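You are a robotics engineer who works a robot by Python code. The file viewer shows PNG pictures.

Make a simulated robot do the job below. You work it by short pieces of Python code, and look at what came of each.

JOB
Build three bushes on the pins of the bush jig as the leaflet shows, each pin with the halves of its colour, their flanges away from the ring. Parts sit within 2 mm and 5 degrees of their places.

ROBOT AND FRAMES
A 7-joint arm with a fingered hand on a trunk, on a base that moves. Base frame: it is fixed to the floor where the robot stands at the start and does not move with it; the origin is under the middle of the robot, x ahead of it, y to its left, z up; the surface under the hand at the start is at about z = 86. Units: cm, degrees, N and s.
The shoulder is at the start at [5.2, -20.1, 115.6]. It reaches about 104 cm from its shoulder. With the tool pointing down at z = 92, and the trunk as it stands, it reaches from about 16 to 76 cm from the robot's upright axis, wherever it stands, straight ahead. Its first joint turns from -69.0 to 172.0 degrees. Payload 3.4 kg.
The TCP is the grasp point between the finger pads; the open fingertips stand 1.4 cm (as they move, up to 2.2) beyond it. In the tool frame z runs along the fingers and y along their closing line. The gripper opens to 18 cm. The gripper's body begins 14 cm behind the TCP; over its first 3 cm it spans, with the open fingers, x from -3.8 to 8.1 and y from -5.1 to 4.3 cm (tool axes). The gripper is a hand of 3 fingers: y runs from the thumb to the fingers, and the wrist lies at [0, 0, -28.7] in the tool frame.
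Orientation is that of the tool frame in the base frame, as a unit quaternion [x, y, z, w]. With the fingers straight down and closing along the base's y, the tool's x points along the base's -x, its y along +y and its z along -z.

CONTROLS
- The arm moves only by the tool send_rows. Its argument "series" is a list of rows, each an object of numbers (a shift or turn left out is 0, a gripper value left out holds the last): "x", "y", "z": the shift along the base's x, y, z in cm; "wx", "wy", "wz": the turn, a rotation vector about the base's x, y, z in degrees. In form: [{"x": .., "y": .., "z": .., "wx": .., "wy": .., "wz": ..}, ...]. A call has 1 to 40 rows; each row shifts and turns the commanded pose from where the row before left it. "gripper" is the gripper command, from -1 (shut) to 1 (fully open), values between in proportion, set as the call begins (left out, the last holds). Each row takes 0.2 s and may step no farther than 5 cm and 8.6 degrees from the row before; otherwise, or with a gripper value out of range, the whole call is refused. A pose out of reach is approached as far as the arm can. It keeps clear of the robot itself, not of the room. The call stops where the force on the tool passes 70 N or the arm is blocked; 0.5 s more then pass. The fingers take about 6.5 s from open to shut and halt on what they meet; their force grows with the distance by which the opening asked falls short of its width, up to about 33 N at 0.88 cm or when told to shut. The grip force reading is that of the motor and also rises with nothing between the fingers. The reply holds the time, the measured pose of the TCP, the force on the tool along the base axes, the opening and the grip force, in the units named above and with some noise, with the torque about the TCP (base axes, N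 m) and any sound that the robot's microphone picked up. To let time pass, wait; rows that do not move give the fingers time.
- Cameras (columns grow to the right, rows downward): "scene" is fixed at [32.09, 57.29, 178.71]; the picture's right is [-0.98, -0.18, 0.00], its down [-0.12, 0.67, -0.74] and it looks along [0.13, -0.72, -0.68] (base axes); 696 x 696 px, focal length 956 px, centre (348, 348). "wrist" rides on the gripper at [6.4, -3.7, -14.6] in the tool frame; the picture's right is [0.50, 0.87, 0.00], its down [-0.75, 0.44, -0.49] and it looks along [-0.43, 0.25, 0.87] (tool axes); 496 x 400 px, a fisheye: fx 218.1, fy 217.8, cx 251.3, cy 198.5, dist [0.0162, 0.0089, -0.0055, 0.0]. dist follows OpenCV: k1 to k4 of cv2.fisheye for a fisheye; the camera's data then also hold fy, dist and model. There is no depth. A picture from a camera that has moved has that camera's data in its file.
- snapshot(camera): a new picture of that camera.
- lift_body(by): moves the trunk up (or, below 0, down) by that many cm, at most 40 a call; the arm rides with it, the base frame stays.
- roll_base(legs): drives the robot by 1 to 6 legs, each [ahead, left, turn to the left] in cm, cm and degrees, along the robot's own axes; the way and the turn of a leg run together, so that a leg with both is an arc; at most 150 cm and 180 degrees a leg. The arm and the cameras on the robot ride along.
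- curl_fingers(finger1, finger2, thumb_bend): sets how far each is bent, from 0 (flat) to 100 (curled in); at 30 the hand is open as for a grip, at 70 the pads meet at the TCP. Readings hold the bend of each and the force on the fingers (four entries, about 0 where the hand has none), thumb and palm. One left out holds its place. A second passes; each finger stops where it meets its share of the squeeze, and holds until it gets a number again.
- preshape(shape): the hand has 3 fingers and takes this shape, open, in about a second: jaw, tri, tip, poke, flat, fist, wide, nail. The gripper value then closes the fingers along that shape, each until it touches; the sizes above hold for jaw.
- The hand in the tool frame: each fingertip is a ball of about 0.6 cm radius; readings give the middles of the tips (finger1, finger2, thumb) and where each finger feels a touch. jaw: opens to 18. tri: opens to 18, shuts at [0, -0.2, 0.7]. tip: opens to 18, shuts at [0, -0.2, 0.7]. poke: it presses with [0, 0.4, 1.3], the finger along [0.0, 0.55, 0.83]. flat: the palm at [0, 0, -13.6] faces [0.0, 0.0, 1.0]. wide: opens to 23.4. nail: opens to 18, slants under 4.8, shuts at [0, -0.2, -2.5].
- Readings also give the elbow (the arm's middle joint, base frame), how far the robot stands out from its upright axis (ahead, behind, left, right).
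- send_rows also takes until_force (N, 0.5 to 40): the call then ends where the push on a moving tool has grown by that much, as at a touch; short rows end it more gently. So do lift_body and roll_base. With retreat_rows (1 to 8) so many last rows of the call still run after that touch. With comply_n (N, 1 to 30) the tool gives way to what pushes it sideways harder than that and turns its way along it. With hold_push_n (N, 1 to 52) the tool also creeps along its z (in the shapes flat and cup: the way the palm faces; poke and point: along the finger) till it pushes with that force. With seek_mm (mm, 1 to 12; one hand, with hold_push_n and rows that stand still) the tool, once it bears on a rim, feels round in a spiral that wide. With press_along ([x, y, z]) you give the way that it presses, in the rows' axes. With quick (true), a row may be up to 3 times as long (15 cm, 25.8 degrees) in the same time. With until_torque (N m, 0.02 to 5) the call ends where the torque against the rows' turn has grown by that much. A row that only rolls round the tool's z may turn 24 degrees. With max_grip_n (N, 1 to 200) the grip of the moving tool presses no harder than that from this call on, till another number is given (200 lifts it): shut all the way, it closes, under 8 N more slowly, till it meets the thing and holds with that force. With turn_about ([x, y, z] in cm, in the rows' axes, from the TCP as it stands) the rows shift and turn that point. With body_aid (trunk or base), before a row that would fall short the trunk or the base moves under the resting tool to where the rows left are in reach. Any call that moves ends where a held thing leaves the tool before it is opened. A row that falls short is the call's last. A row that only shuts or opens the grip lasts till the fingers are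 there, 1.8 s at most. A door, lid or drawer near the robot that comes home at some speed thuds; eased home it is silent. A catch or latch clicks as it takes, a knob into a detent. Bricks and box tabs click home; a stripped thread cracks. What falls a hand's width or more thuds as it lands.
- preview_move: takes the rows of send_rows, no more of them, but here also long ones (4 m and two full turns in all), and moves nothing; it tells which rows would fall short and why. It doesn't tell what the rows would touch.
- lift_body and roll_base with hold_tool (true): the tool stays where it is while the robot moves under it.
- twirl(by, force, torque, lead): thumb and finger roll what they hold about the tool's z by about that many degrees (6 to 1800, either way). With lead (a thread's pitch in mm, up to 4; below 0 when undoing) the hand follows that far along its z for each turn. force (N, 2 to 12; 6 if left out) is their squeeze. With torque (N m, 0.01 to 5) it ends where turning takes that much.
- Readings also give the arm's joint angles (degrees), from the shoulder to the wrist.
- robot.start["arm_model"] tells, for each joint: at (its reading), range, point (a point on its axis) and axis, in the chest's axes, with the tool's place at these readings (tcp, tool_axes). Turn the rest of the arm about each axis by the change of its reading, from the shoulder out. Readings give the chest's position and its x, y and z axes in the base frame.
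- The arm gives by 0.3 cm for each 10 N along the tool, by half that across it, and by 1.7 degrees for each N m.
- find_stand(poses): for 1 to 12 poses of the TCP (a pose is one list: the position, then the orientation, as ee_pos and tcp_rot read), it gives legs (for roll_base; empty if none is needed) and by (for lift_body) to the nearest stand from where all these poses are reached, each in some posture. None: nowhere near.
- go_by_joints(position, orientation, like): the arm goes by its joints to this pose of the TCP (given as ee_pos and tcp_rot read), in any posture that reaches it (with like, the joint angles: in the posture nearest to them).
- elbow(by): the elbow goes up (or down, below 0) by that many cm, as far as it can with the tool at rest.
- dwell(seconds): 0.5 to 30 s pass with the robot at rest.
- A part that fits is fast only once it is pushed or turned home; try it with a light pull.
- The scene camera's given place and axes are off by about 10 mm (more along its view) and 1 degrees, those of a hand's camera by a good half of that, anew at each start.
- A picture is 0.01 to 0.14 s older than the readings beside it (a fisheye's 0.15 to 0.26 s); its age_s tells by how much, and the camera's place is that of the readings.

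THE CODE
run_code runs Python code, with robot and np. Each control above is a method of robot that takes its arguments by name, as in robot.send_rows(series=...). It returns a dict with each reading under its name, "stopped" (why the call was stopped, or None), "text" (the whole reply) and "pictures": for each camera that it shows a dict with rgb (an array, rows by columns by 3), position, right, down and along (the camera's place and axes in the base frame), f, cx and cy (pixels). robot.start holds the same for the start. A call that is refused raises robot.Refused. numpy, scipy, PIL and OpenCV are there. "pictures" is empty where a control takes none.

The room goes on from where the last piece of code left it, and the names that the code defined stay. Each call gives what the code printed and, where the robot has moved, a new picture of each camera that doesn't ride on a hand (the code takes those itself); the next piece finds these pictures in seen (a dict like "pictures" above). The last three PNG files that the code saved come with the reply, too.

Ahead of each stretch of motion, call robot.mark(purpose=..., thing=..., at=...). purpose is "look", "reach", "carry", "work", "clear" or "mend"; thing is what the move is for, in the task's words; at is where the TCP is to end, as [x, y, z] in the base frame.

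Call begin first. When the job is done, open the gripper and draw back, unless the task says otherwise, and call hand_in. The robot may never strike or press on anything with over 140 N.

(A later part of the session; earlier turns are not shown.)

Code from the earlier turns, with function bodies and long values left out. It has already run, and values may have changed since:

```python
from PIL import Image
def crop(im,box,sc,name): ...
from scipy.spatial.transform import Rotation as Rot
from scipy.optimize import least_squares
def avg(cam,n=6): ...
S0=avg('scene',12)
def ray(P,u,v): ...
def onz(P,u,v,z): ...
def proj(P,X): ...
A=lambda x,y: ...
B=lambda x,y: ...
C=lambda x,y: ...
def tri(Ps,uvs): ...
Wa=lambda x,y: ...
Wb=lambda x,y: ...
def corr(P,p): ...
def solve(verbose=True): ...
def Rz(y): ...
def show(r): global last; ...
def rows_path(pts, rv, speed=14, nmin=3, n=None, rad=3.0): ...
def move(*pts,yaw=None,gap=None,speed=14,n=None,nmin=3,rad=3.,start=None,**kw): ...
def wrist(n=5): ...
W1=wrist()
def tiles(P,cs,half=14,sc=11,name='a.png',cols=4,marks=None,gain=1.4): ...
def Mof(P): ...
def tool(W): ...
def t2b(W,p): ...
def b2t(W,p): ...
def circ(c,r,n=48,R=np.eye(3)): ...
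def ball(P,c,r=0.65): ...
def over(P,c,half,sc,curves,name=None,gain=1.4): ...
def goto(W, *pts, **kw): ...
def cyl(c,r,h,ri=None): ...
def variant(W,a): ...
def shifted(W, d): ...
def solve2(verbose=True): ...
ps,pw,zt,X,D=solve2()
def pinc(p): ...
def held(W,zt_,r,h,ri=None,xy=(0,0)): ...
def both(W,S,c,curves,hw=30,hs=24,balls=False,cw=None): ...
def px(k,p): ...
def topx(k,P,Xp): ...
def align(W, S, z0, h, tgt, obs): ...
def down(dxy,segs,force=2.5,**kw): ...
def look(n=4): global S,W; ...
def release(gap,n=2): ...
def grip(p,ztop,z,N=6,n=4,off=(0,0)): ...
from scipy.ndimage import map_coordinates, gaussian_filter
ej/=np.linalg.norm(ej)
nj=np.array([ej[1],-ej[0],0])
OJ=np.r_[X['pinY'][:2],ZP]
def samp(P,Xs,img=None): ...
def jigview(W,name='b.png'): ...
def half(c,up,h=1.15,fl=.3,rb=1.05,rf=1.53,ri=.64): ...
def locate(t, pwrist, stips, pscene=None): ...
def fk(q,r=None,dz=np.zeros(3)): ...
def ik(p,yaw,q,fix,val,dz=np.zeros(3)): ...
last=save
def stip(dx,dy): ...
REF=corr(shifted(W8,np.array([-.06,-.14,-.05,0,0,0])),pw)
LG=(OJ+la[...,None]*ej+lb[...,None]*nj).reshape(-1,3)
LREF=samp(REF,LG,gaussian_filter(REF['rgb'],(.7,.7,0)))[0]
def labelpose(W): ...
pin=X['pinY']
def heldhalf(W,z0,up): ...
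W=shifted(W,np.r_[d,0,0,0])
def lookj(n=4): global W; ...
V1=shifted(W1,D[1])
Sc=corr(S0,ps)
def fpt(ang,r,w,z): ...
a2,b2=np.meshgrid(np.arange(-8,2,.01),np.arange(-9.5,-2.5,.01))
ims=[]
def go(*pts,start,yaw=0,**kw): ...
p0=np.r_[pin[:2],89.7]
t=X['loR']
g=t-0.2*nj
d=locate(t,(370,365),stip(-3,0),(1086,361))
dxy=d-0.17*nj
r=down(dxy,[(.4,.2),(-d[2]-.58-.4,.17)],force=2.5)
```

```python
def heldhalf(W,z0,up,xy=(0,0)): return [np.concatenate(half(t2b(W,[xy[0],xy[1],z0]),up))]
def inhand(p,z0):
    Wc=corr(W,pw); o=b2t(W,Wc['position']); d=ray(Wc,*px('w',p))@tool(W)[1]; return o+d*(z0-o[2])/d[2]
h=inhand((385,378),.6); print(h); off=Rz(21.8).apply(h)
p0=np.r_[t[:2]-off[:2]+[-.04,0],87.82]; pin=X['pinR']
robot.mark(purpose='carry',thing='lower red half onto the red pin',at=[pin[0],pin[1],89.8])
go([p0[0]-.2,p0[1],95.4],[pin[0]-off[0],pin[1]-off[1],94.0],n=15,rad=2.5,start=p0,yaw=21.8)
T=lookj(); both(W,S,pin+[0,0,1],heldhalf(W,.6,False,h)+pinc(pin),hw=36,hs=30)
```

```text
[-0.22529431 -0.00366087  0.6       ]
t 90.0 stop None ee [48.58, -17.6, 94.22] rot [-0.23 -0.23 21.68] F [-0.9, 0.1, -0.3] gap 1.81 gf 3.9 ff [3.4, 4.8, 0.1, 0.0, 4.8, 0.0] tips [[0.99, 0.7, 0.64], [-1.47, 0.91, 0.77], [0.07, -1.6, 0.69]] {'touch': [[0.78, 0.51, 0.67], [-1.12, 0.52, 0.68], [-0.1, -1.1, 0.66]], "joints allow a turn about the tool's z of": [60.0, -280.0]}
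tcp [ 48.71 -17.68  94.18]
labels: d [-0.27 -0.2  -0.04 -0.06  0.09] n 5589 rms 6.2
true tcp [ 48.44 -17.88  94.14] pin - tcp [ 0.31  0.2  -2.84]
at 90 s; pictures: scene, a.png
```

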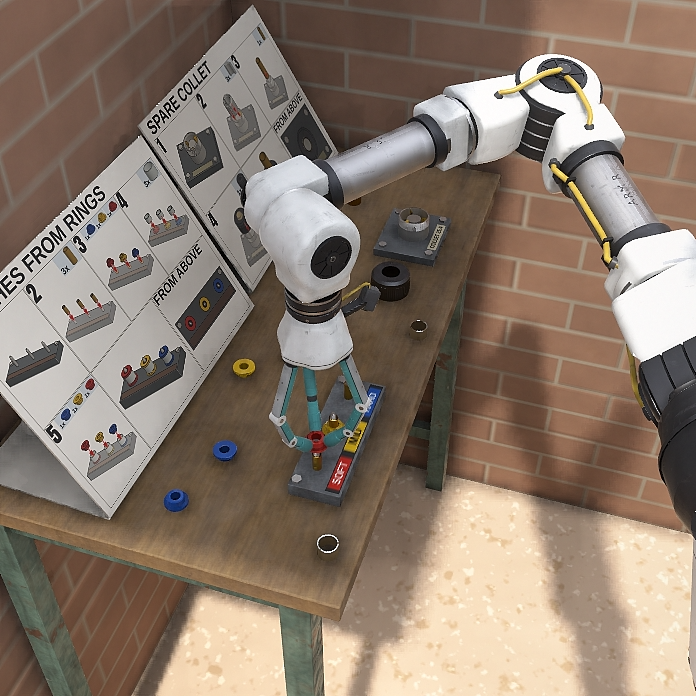

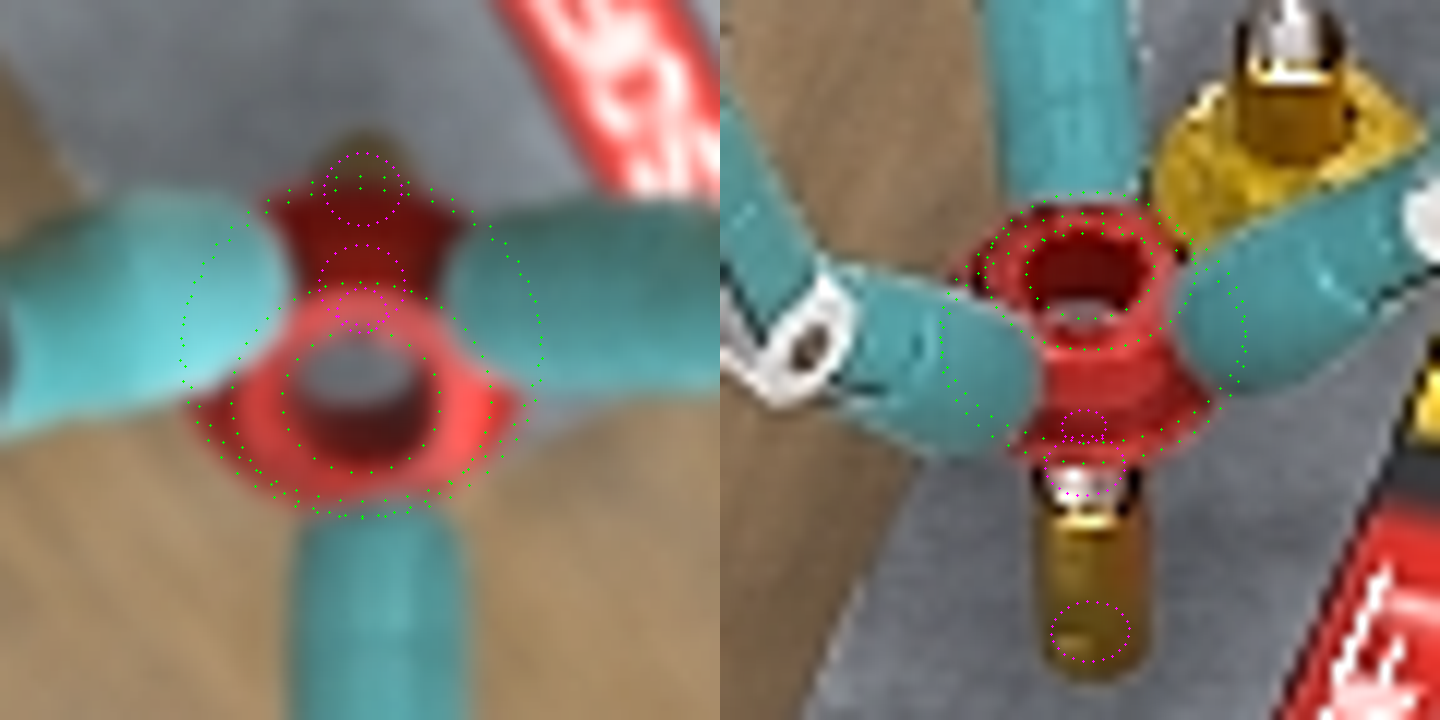

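```python
h=inhand((360,403),.6); dl=pin-t2b(W,h); print(h,dl)
move([dl[0],dl[1],dl[2]+.7],start=np.zeros(3),n=4)
T=lookj(); both(W,S,pin,heldhalf(W,.6,False,h)+pinc(pin),hw=30,hs=24); print(pin-t2b(W,h))
```

```text
[-0.23427435 -0.01011681  0.6       ] [ 0.08295888  0.1236765  -2.24246993]
t 91.2 stop None ee [48.61, -17.34, 92.72] rot [-0.23 -0.23 21.68] F [-0.3, -0.4, 0.1] gap 1.81 gf 3.8 ff [3.3, 4.8, 0.0, 0.0, 4.8, 0.1] tips [[0.99, 0.7, 0.64], [-1.47, 0.91, 0.77], [0.07, -1.6, 0.69]] {'touch': [[0.71, 0.51, 0.74], [-1.16, 0.63, 0.64], [-0.11, -1.1, 0.7]], "joints allow a turn about the tool's z of": [60.0, -280.0]}
tcp [ 48.72 -17.45  92.71]
labels: d [-0.1  -0.14  0.05  0.01  0.21] n 5422 rms 8.8
true tcp [ 48.61 -17.58  92.76] pin - tcp [ 0.13 -0.09 -1.46]
[-0.09023725 -0.16997117 -0.86225025]
at 91 s; pictures: scene, a.png
```

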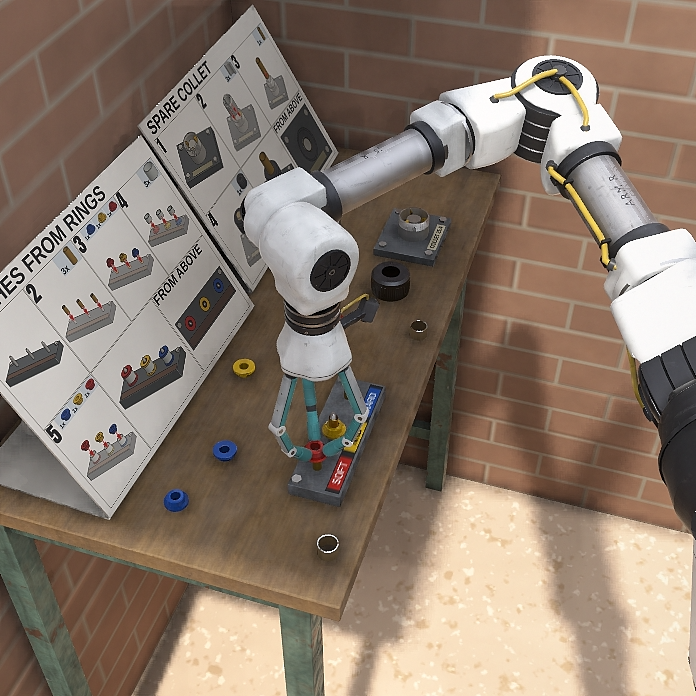

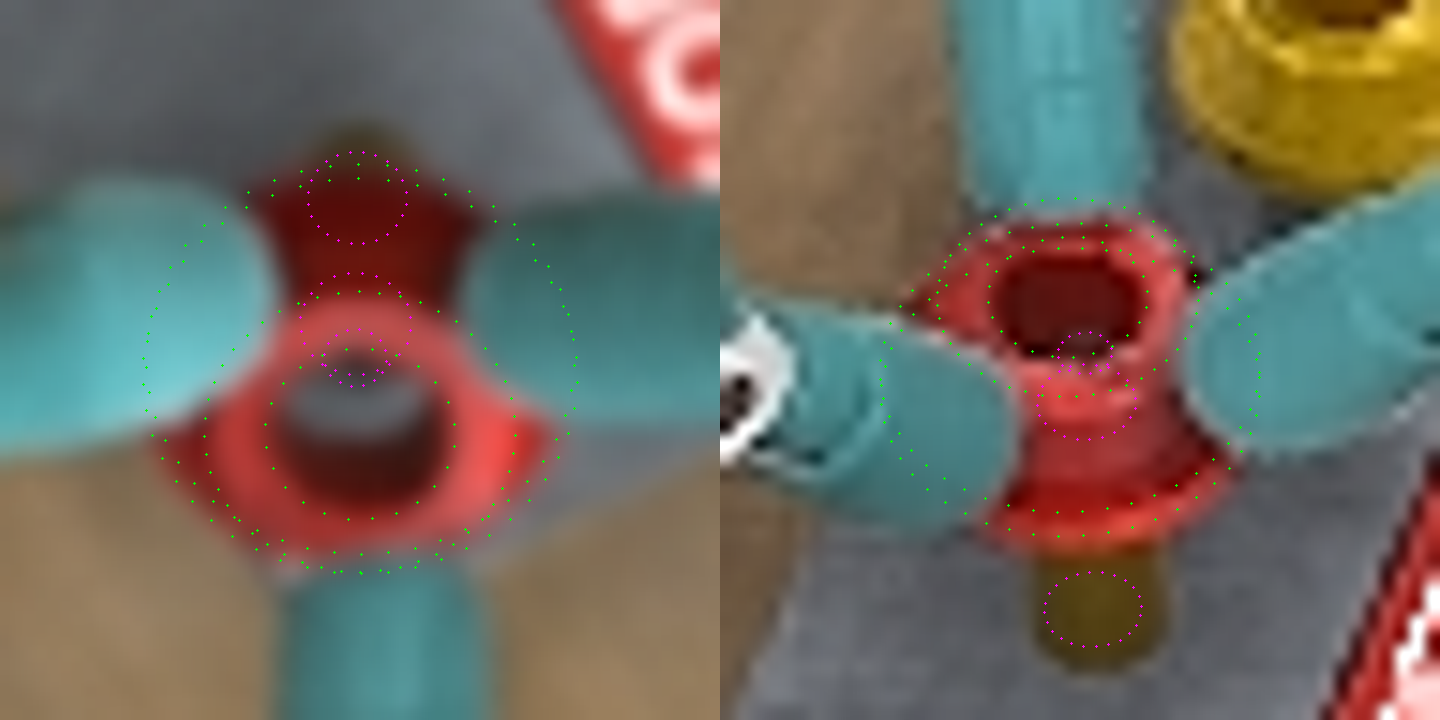

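```python
down([-.075,-.13],[(.2,.1),(.6,.12),(1.7,.35),(.65,.11)],force=4)
T=lookj(); both(W,S,pin-[0,0,1.5],heldhalf(W,.6,False,h)+pinc(pin),hw=36,hs=30); print(pin-t2b(W,h))
```

```text
t 95.4 stop stopped in row 18: the force on the tool changed by as much as was asked; the commanded pose now lies on the row's line, as far along as the tool got ee [48.44, -17.65, 89.9] rot [-0.23 -0.23 21.68] F [0.2, 0.0, 1.2] gap 1.91 gf 6.0 ff [4.6, 7.8, 0.0, 0.0, 6.6, 0.0] tips [[1.14, 0.63, 0.7], [-1.47, 0.91, 0.77], [0.07, -1.6, 0.69]] {'touch': [[0.72, 0.54, 0.74], [-1.08, 0.57, 0.73], [-0.16, -1.07, 0.67]], "joints allow a turn about the tool's z of": [60.0, -280.0], 'stopped in row 18': "the force on the tool changed by as much as was asked; the commanded pose now lies on the row's line, as far along as the tool got"}
sank 2.82 of 3.15
tcp [ 48.46 -17.68  89.77]
labels: d [-0.04 -0.04  0.03 -0.11  0.38] n 4727 rms 12.6
true tcp [ 48.41 -17.72  89.8 ] pin - tcp [0.33 0.04 1.5 ]
[ 0.11055258 -0.03268622  2.09642133]
at 95 s; pictures: scene, a.png
```

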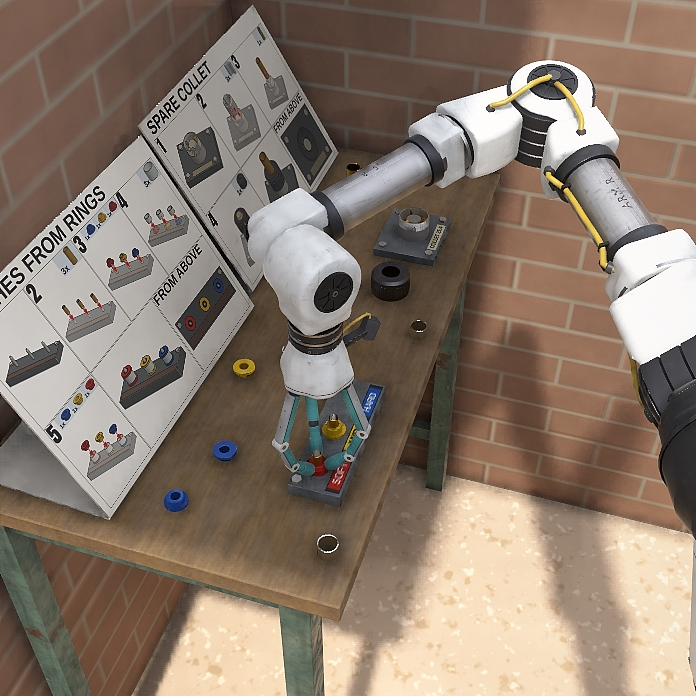

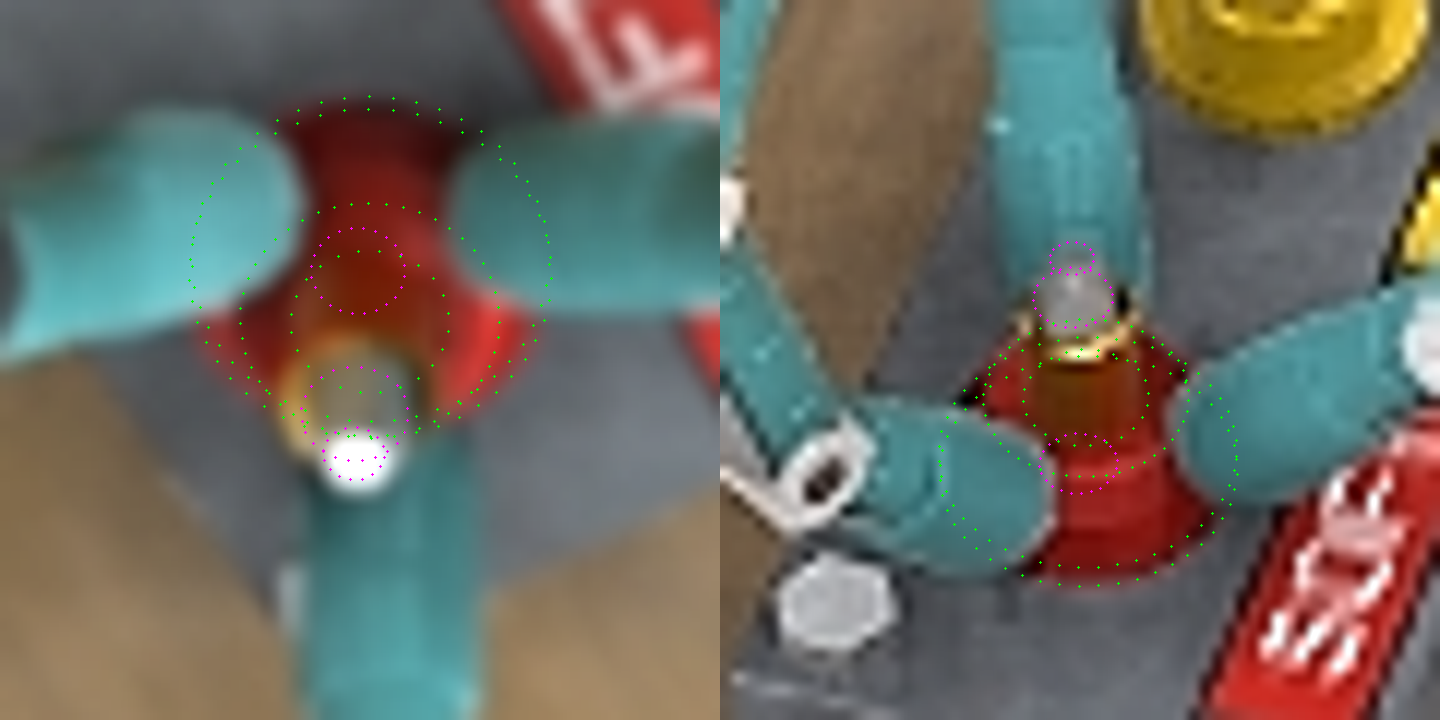

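```python
p0=T+[.05,0,.03]; t=X['loB']
robot.mark(purpose='clear',thing='lower red half on its pin',at=[pin[0],pin[1],94])
release(3.2)
robot.mark(purpose='reach',thing='lower blue half (flange down)',at=[t[0],t[1],87.8])
go([pin[0]-.1,pin[1],95],[t[0],t[1],93.3],[t[0],t[1],89.2],n=16,rad=2.2,start=p0,yaw=0)
look(); both(W,S,t,half(t,False),balls=True,hw=40,hs=36); print(last['joint angles'])
```

```text
t 96.7 stop None ee [48.44, -17.65, 89.79] rot [-0.23 -0.23 21.68] F [0.9, 0.0, 0.6] gap 3.22 gf 0.1 ff [0.0, 0.0, 0.1, 0.1, 0.0, 0.0] tips [[1.8, 1.03, 0.72], [-1.92, 1.21, 0.7], [-0.02, -2.25, 0.66]] {'mean force': [0.1, -0.07, 0.59], "joints allow a turn about the tool's z of": [60.0, -280.0]}
t 100.3 stop None ee [64.86, -10.96, 89.25] rot [-0.11  0.11  0.  ] F [0.0, -0.3, -0.6] gap 3.25 gf 0.0 ff [0.0, 0.0, 0.1, 0.0, 0.1, 0.0] tips [[1.8, 1.03, 0.72], [-1.92, 1.21, 0.7], [-0.02, -2.25, 0.66]] {"joints allow a turn about the tool's z of": [60.0, -290.0]}
tcp [ 64.97 -11.05  89.33]
[-52.5, 133.7, 42.9, 82.5, -65.1, 71.5, 123.2]
at 100 s; pictures: scene, a.png
```

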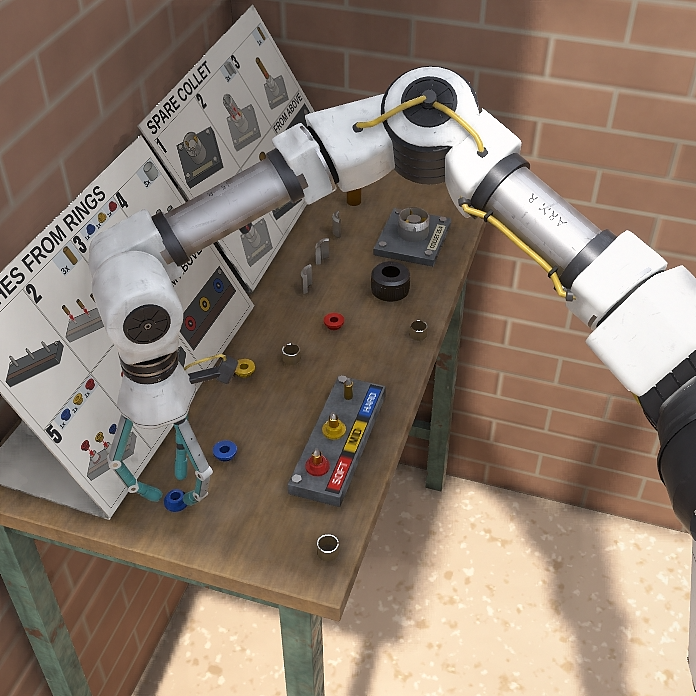

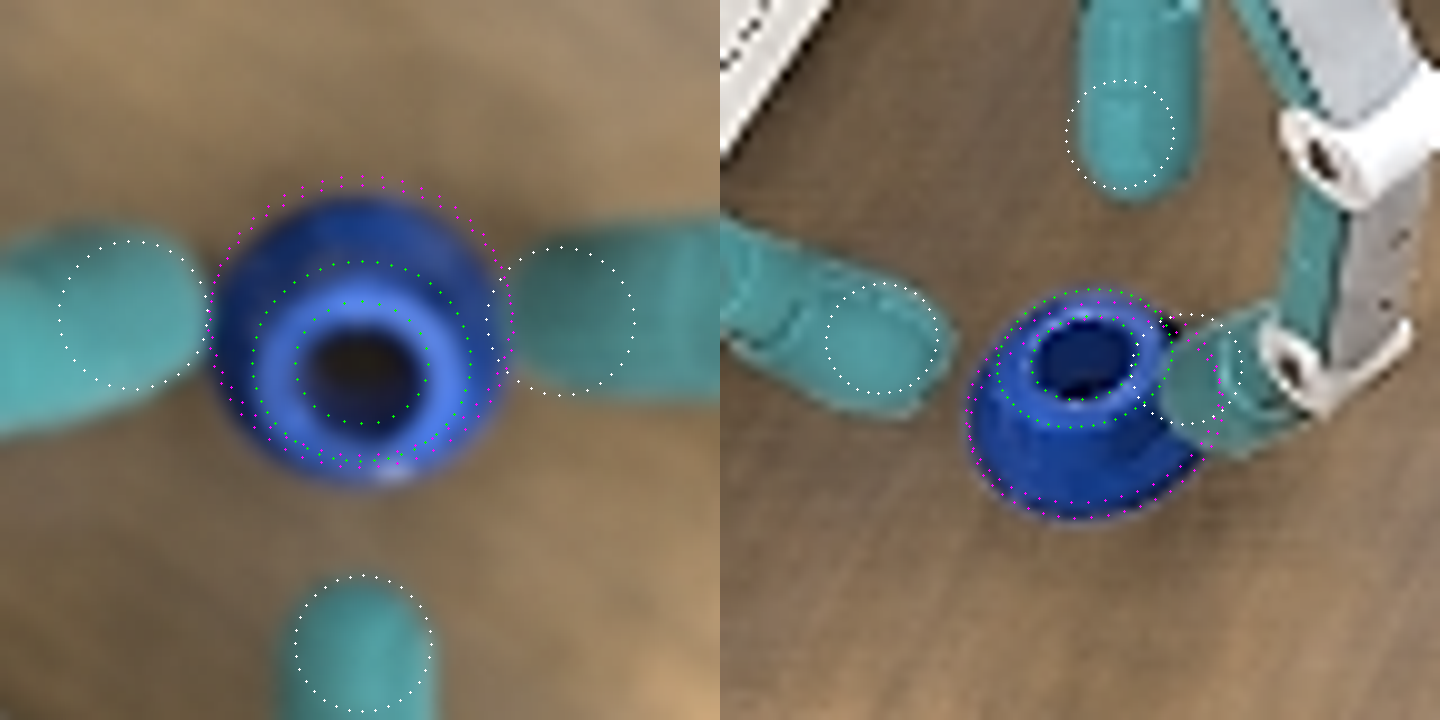

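```python
d=locate(t,(364,383),stip(17,12),(1083,359))
move(d+[0,0,.58],start=np.zeros(3),n=4)
show(robot.send_rows(series=[{}]*2,gripper=-1,max_grip_n=6))
look(); both(W,S,t,half(t,False),balls=True,hw=40,hs=36)
```

```text
x [-0.12 -0.04 -0.15 -0.    0.04  0.01] res [-0.5 -0.5 -1.2 -0.   0.6  0.2 -0.5  0.2 -1.  -1.2  0.4  0.3] tcp [ 64.85 -11.09  89.18] part-tcp [ 0.06  0.11 -1.96]
t 101.5 stop None ee [64.99, -10.84, 87.66] rot [-0.11  0.11  0.  ] F [-0.2, 0.6, -0.5] gap 3.25 gf 0.0 ff [0.0, 0.0, 0.0, 0.0, 0.0, 0.0] tips [[1.8, 1.03, 0.72], [-1.92, 1.21, 0.7], [-0.02, -2.25, 0.66]] {"joints allow a turn about the tool's z of": [60.0, -290.0]}
t 102.9 stop None ee [64.98, -10.83, 87.68] rot [-0.11  0.11  0.  ] F [0.5, -0.3, -0.1] gap 1.84 gf 5.7 ff [5.3, 5.9, 0.0, 0.0, 5.9, 0.0] tips [[1.35, 0.66, 0.76], [-1.19, 0.76, 0.78], [0.0, -1.56, 0.76]] {'mean force': [0.27, 0.22, 0.44], 'touch': [[1.17, 0.55, 1.0], [-0.85, 0.68, 1.14], [-0.04, -1.09, 0.74]], "joints allow a turn about the tool's z of": [60.0, -290.0]}
tcp [ 65.03 -10.84  87.81]
at 103 s; pictures: scene, a.png
```

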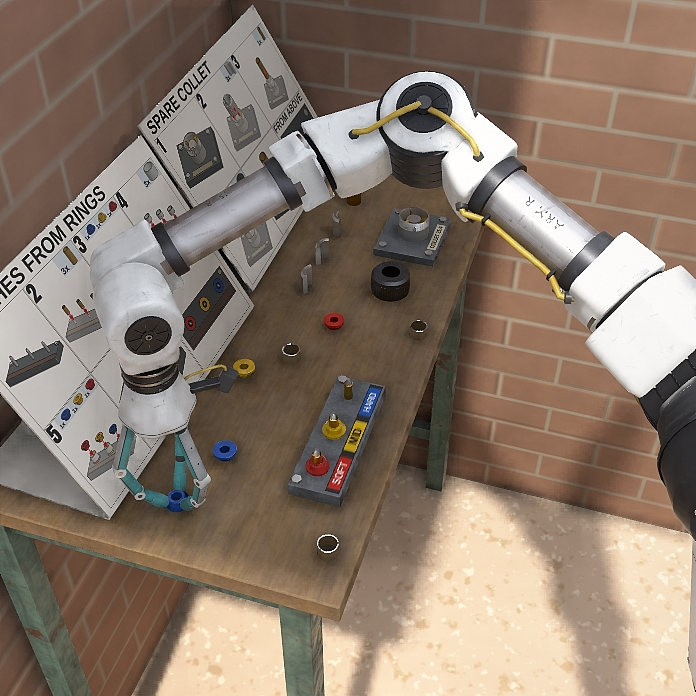

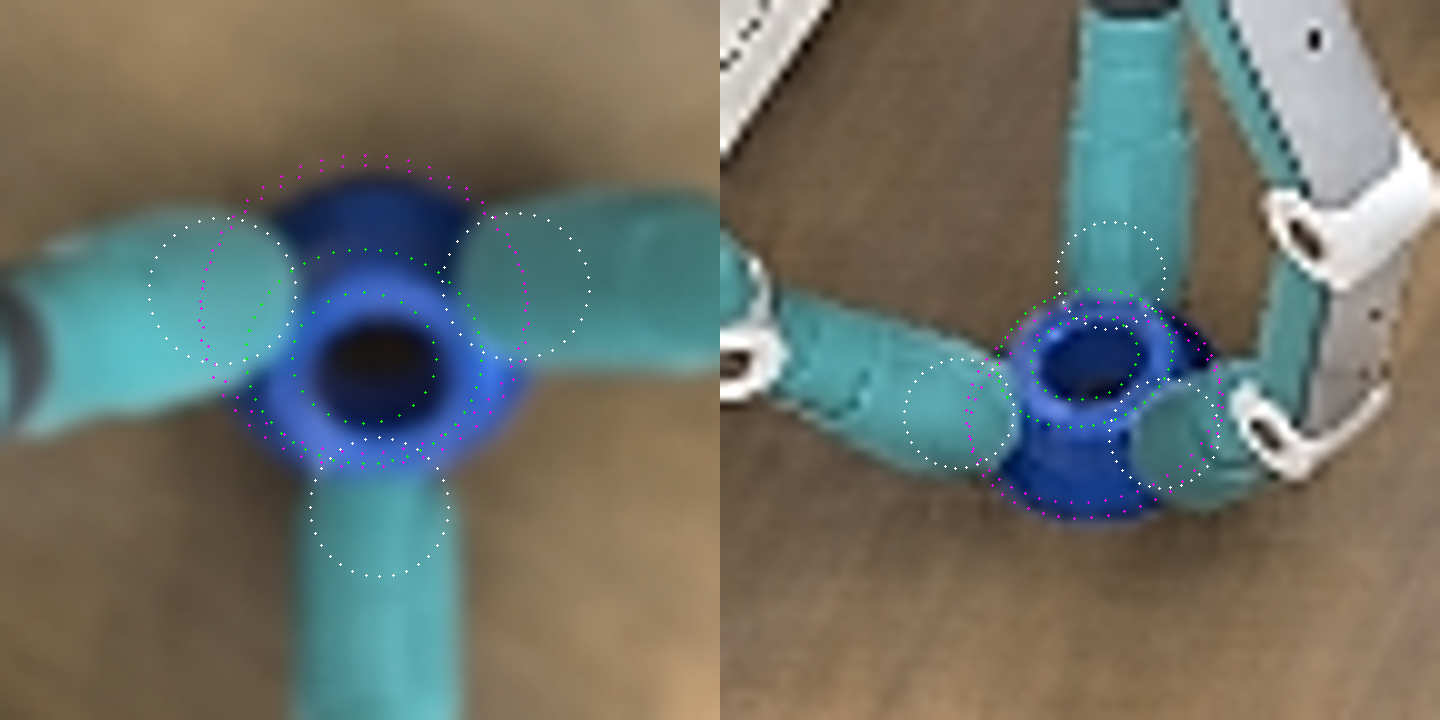

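```python
z0=.48; h=inhand((381,379),z0); print(h); off=Rz(0).apply(h)
p0=np.r_[t[:2]-off[:2]+[-.08,0.05],87.7]; pin=X['pinB']
robot.mark(purpose='carry',thing='lower blue half onto the blue pin',at=[pin[0],pin[1],89.7])
go([p0[0],p0[1],95.2],[pin[0]-off[0],pin[1]-off[1],93.8],n=17,rad=3.5,start=p0,yaw=0)
T=lookj(); both(W,S,pin+[0,0,1],heldhalf(W,z0,False,h)+pinc(pin),hw=36,hs=30); print(pin-t2b(W,h))
```

```text
[0.07734926 0.02342448 0.48      ]
t 106.7 stop None ee [47.12, -30.3, 93.98] rot [0. 0. 0.] F [0.0, -0.7, -0.5] gap 1.83 gf 6.3 ff [5.3, 6.1, 0.0, 0.0, 5.5, 0.1] tips [[1.3, 0.85, 0.69], [-1.29, 0.81, 0.65], [0.03, -1.41, 0.75]] {'touch': [[1.16, 0.51, 0.98], [-0.99, 0.82, 1.07], [-0.03, -1.04, 0.69]], "joints allow a turn about the tool's z of": [50.0, -280.0]}
tcp [ 47.16 -30.29  93.93]
labels: d [ 0.12  0.12  0.01 -0.03  0.02] n 1905 rms 5.7
true tcp [ 47.28 -30.17  93.94] pin - tcp [-0.33 -0.08 -2.64]
[-0.2573881  -0.09858509 -2.16218445]
at 107 s; pictures: scene, a.png
```

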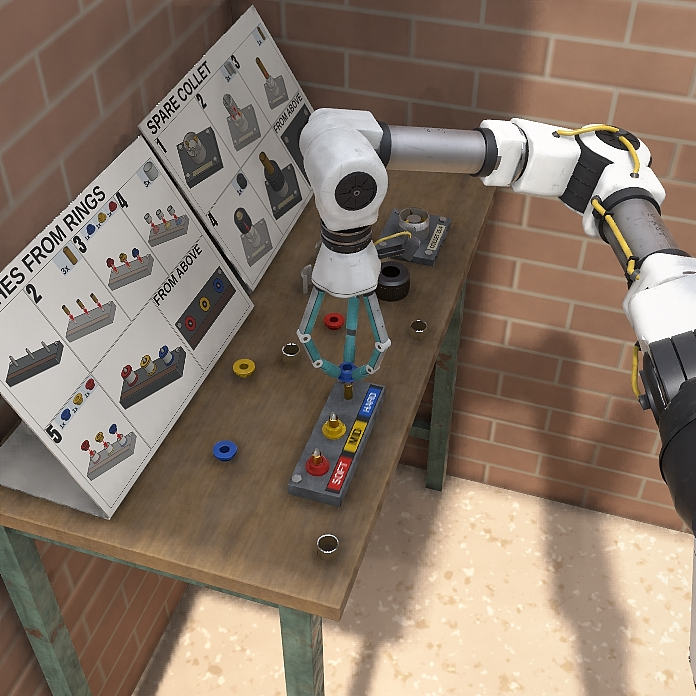

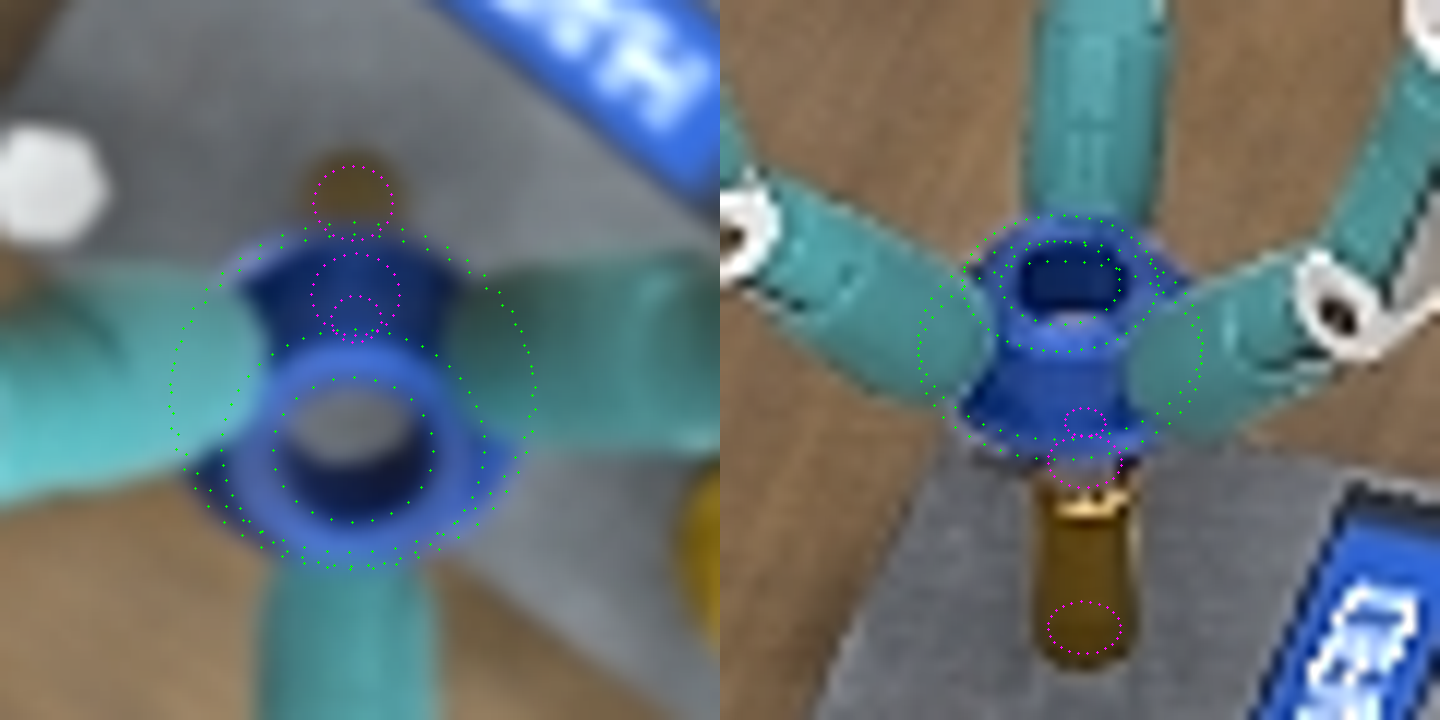

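```python
dl=align(W,S,z0,1.15,pin,[('w','held',0,(356,455),.3),('w','tgt',3.2,(353,202),.3),('s','held',0,(1072,283),.25),('s','tgt',3.2,(1086,628),.25)])
move([dl[0],dl[1],dl[2]-.45],start=np.zeros(3),n=4)
T=lookj(); both(W,S,pin,heldhalf(W,z0,False,h)+pinc(pin),hw=30,hs=24); print(pin-t2b(W,h))
```

```text
x [-0.07  0.    0.01  0.1   0.05 -0.05  0.    0.   -0.04 -0.   -0.01] res [ 0.4 -0.7 -0.6  0.9 -1.2 -0.4  0.7  0.3] 
to go (bottom) [-0.21 -0.13 -1.09] (top) [-0.21 -0.13 -2.24]
t 108.1 stop None ee [47.05, -30.3, 92.34] rot [-0.11  0.11  0.  ] F [0.2, 1.1, 1.0] gap 1.83 gf 6.0 ff [5.6, 6.4, 0.0, 0.0, 5.4, 0.1] tips [[1.3, 0.85, 0.69], [-1.29, 0.81, 0.65], [0.03, -1.41, 0.75]] {'touch': [[1.22, 0.49, 1.07], [-1.09, 0.78, 1.11], [0.0, -1.01, 0.72]], "joints allow a turn about the tool's z of": [50.0, -280.0]}
tcp [ 46.96 -30.35  92.18]
labels: d [ 0.01  0.03  0.24 -0.01  0.17] n 1505 rms 8.4
true tcp [ 46.97 -30.32  92.42] pin - tcp [-0.03  0.08 -1.12]
[ 0.04984572  0.05522456 -0.64164843]
at 108 s; pictures: scene, a.png
```

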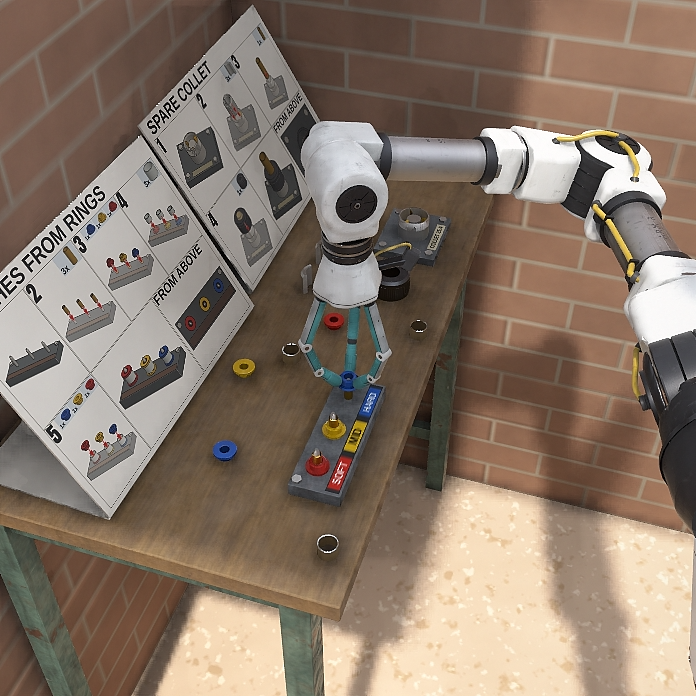

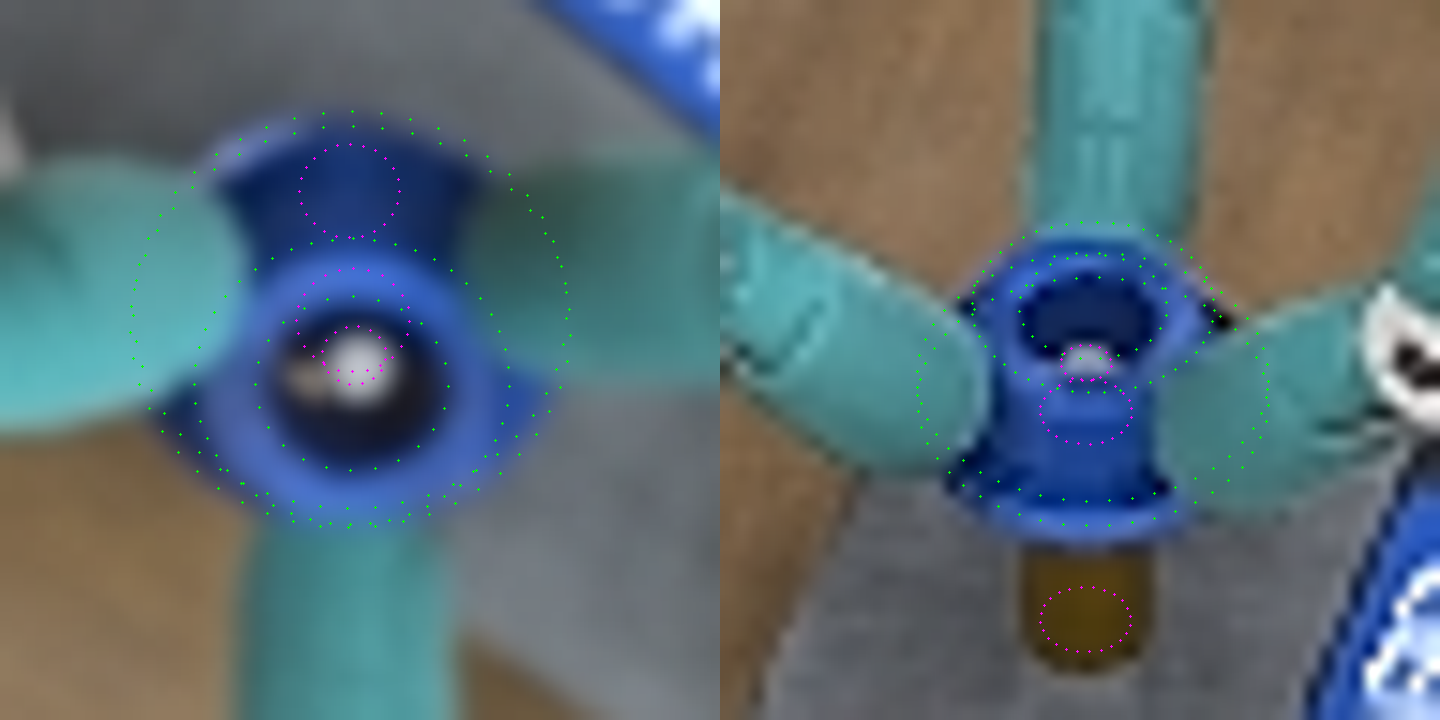

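```python
down([0,.03],[(.1,.1),(.6,.12),(1.6,.35),(.65,.11)],force=4)
T=lookj(); both(W,S,pin-[0,0,1.5],heldhalf(W,z0,False,h)+pinc(pin),hw=36,hs=30); print(pin-t2b(W,h))
def ring(c,h=1.7,ro=1.28,ri=1.13): return [np.r_[circ(c,ro),circ(c,ri)],circ(np.asarray(c)-[0,0,h],ro)]
ims=[over(corr(P,p),proj(corr(P,p),X[k]-[0,0,.5]),hh,360//(2*hh),ring(X[k])) for P,p,hh,ks in ((W,pw,22,('riB',)),(S0,ps,18,('riA','riB','riC'))) for k in ks]
im=Image.new('RGB',(1440,360))
for i,a in enumerate(ims): im.paste(a,(360*i,0))
im.save('b.png')
```

```text
t 112.1 stop stopped in row 17: the force on the tool changed by as much as was asked; the commanded pose now lies on the row's line, as far along as the tool got ee [46.97, -30.07, 89.76] rot [-0.11  0.11  0.  ] F [-0.1, 0.6, 2.0] gap 1.92 gf 6.1 ff [6.2, 7.9, 0.0, 0.0, 5.2, 0.0] tips [[1.3, 0.85, 0.69], [-1.21, 0.83, 0.65], [0.0, -1.61, 0.71]] {'touch': [[1.16, 0.56, 1.15], [-1.04, 0.79, 1.05], [0.01, -1.11, 0.72]], "joints allow a turn about the tool's z of": [50.0, -280.0], 'stopped in row 17': "the force on the tool changed by as much as was asked; the commanded pose now lies on the row's line, as far along as the tool got"}
sank 2.58 of 2.95
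tcp [ 46.99 -30.1   89.82]
labels: d [-0.15 -0.13  0.65  0.07  0.11] n 1202 rms 11.3
true tcp [ 46.84 -30.24  90.47] pin - tcp [ 0.1  -0.01  0.83]
[ 0.1810469  -0.03014812  1.31423382]
at 112 s; pictures: scene, a.png, b.png
```

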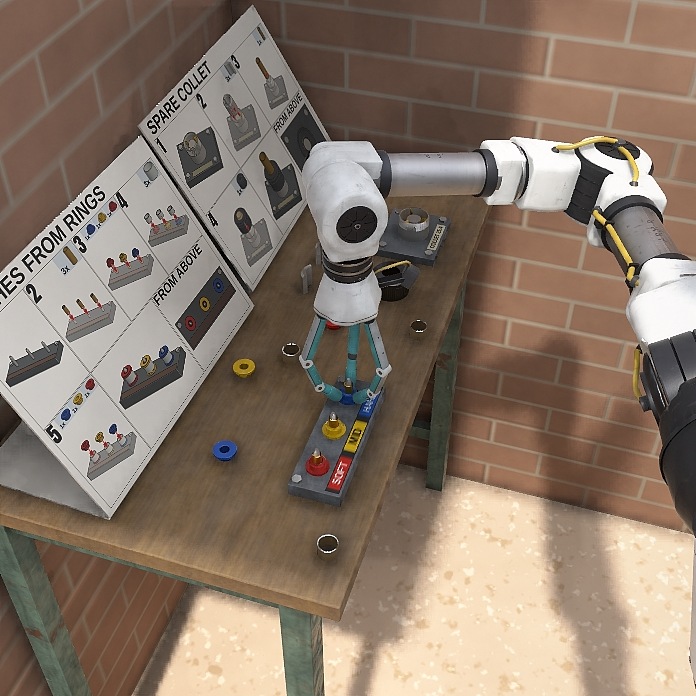

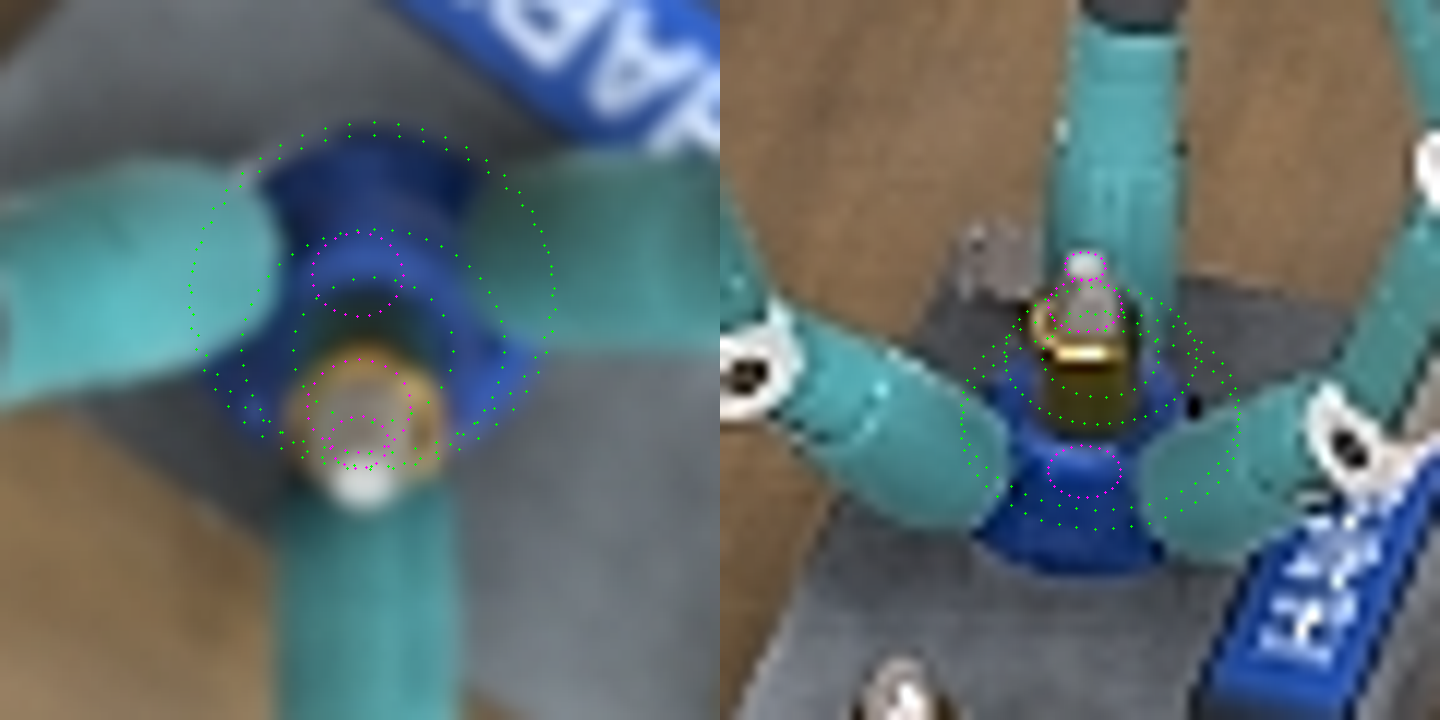

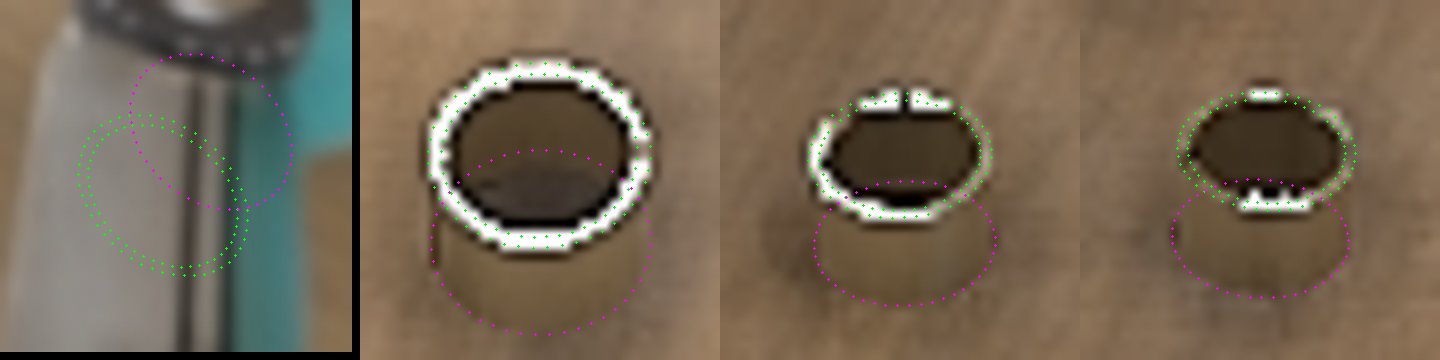

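```python
def labelpose(W):
    img=gaussian_filter(W['rgb'],(.8,.8,0)); uv=proj(corr(W,pw),LG); m=(uv[:,1]<152)&(np.hypot(uv[:,0]-251,uv[:,1]-198)<225)&(uv[:,1]>5)
    def res(x):
        I=samp(corr(shifted(W,np.r_[x[:3],0,0,0]),pw),LG[m],img)[0]
        return np.r_[(I*(1+x[3])+x[4]*30-LREF[m]).ravel()/10,x[:2]/.05,np.full(400,x[2]/.15)]
    o=least_squares(res,np.zeros(5),loss='soft_l1',x_scale=.1); print('labels: d',o.x.round(2),'n',m.sum()); return o.x[:3]
p0=np.r_[pin[:2]+[.05,0],89.73]; t=X['riC']
robot.mark(purpose='clear',thing='lower blue half on its pin',at=[pin[0],pin[1],94])
release(3.0)
robot.mark(purpose='reach',thing='steel ring for the blue pin',at=[t[0],t[1],87.95])
go([p0[0],p0[1],95],[t[0],t[1],93.5],[t[0],t[1],89.5],n=16,rad=2.2,start=p0,yaw=0,gap=3.7)
look(); both(W,S,t,ring(t),balls=True,hw=36,hs=30); print(last['joint angles'],last['elbow'])
```

```text
t 113.4 stop None ee [46.94, -30.15, 89.62] rot [-0.11  0.11  0.  ] F [0.4, 0.8, -0.4] gap 3.13 gf 0.1 ff [0.0, 0.1, 0.0, 0.1, 0.1, 0.0] tips [[1.75, 1.14, 0.7], [-1.76, 1.09, 0.76], [-0.02, -2.12, 0.69]] {'mean force': [0.16, 0.06, 0.66], "joints allow a turn about the tool's z of": [50.0, -280.0]}
t 117.0 stop None ee [39.36, -46.02, 89.42] rot [0.11 0.11 0.  ] F [-0.4, 0.6, 0.2] gap 3.89 gf 0.1 ff [0.0, 0.0, 0.0, 0.0, 0.1, 0.0] tips [[2.08, 1.31, 0.73], [-2.23, 1.14, 0.74], [-0.01, -2.49, 0.7]] {"joints allow a turn about the tool's z of": [80.0, -260.0]}
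tcp [ 39.44 -46.    89.36]
[-43.7, 65.7, 70.6, 102.5, -102.2, 110.6, 88.6] [5.52, -47.97, 106.62]
at 117 s; pictures: scene, a.png
```

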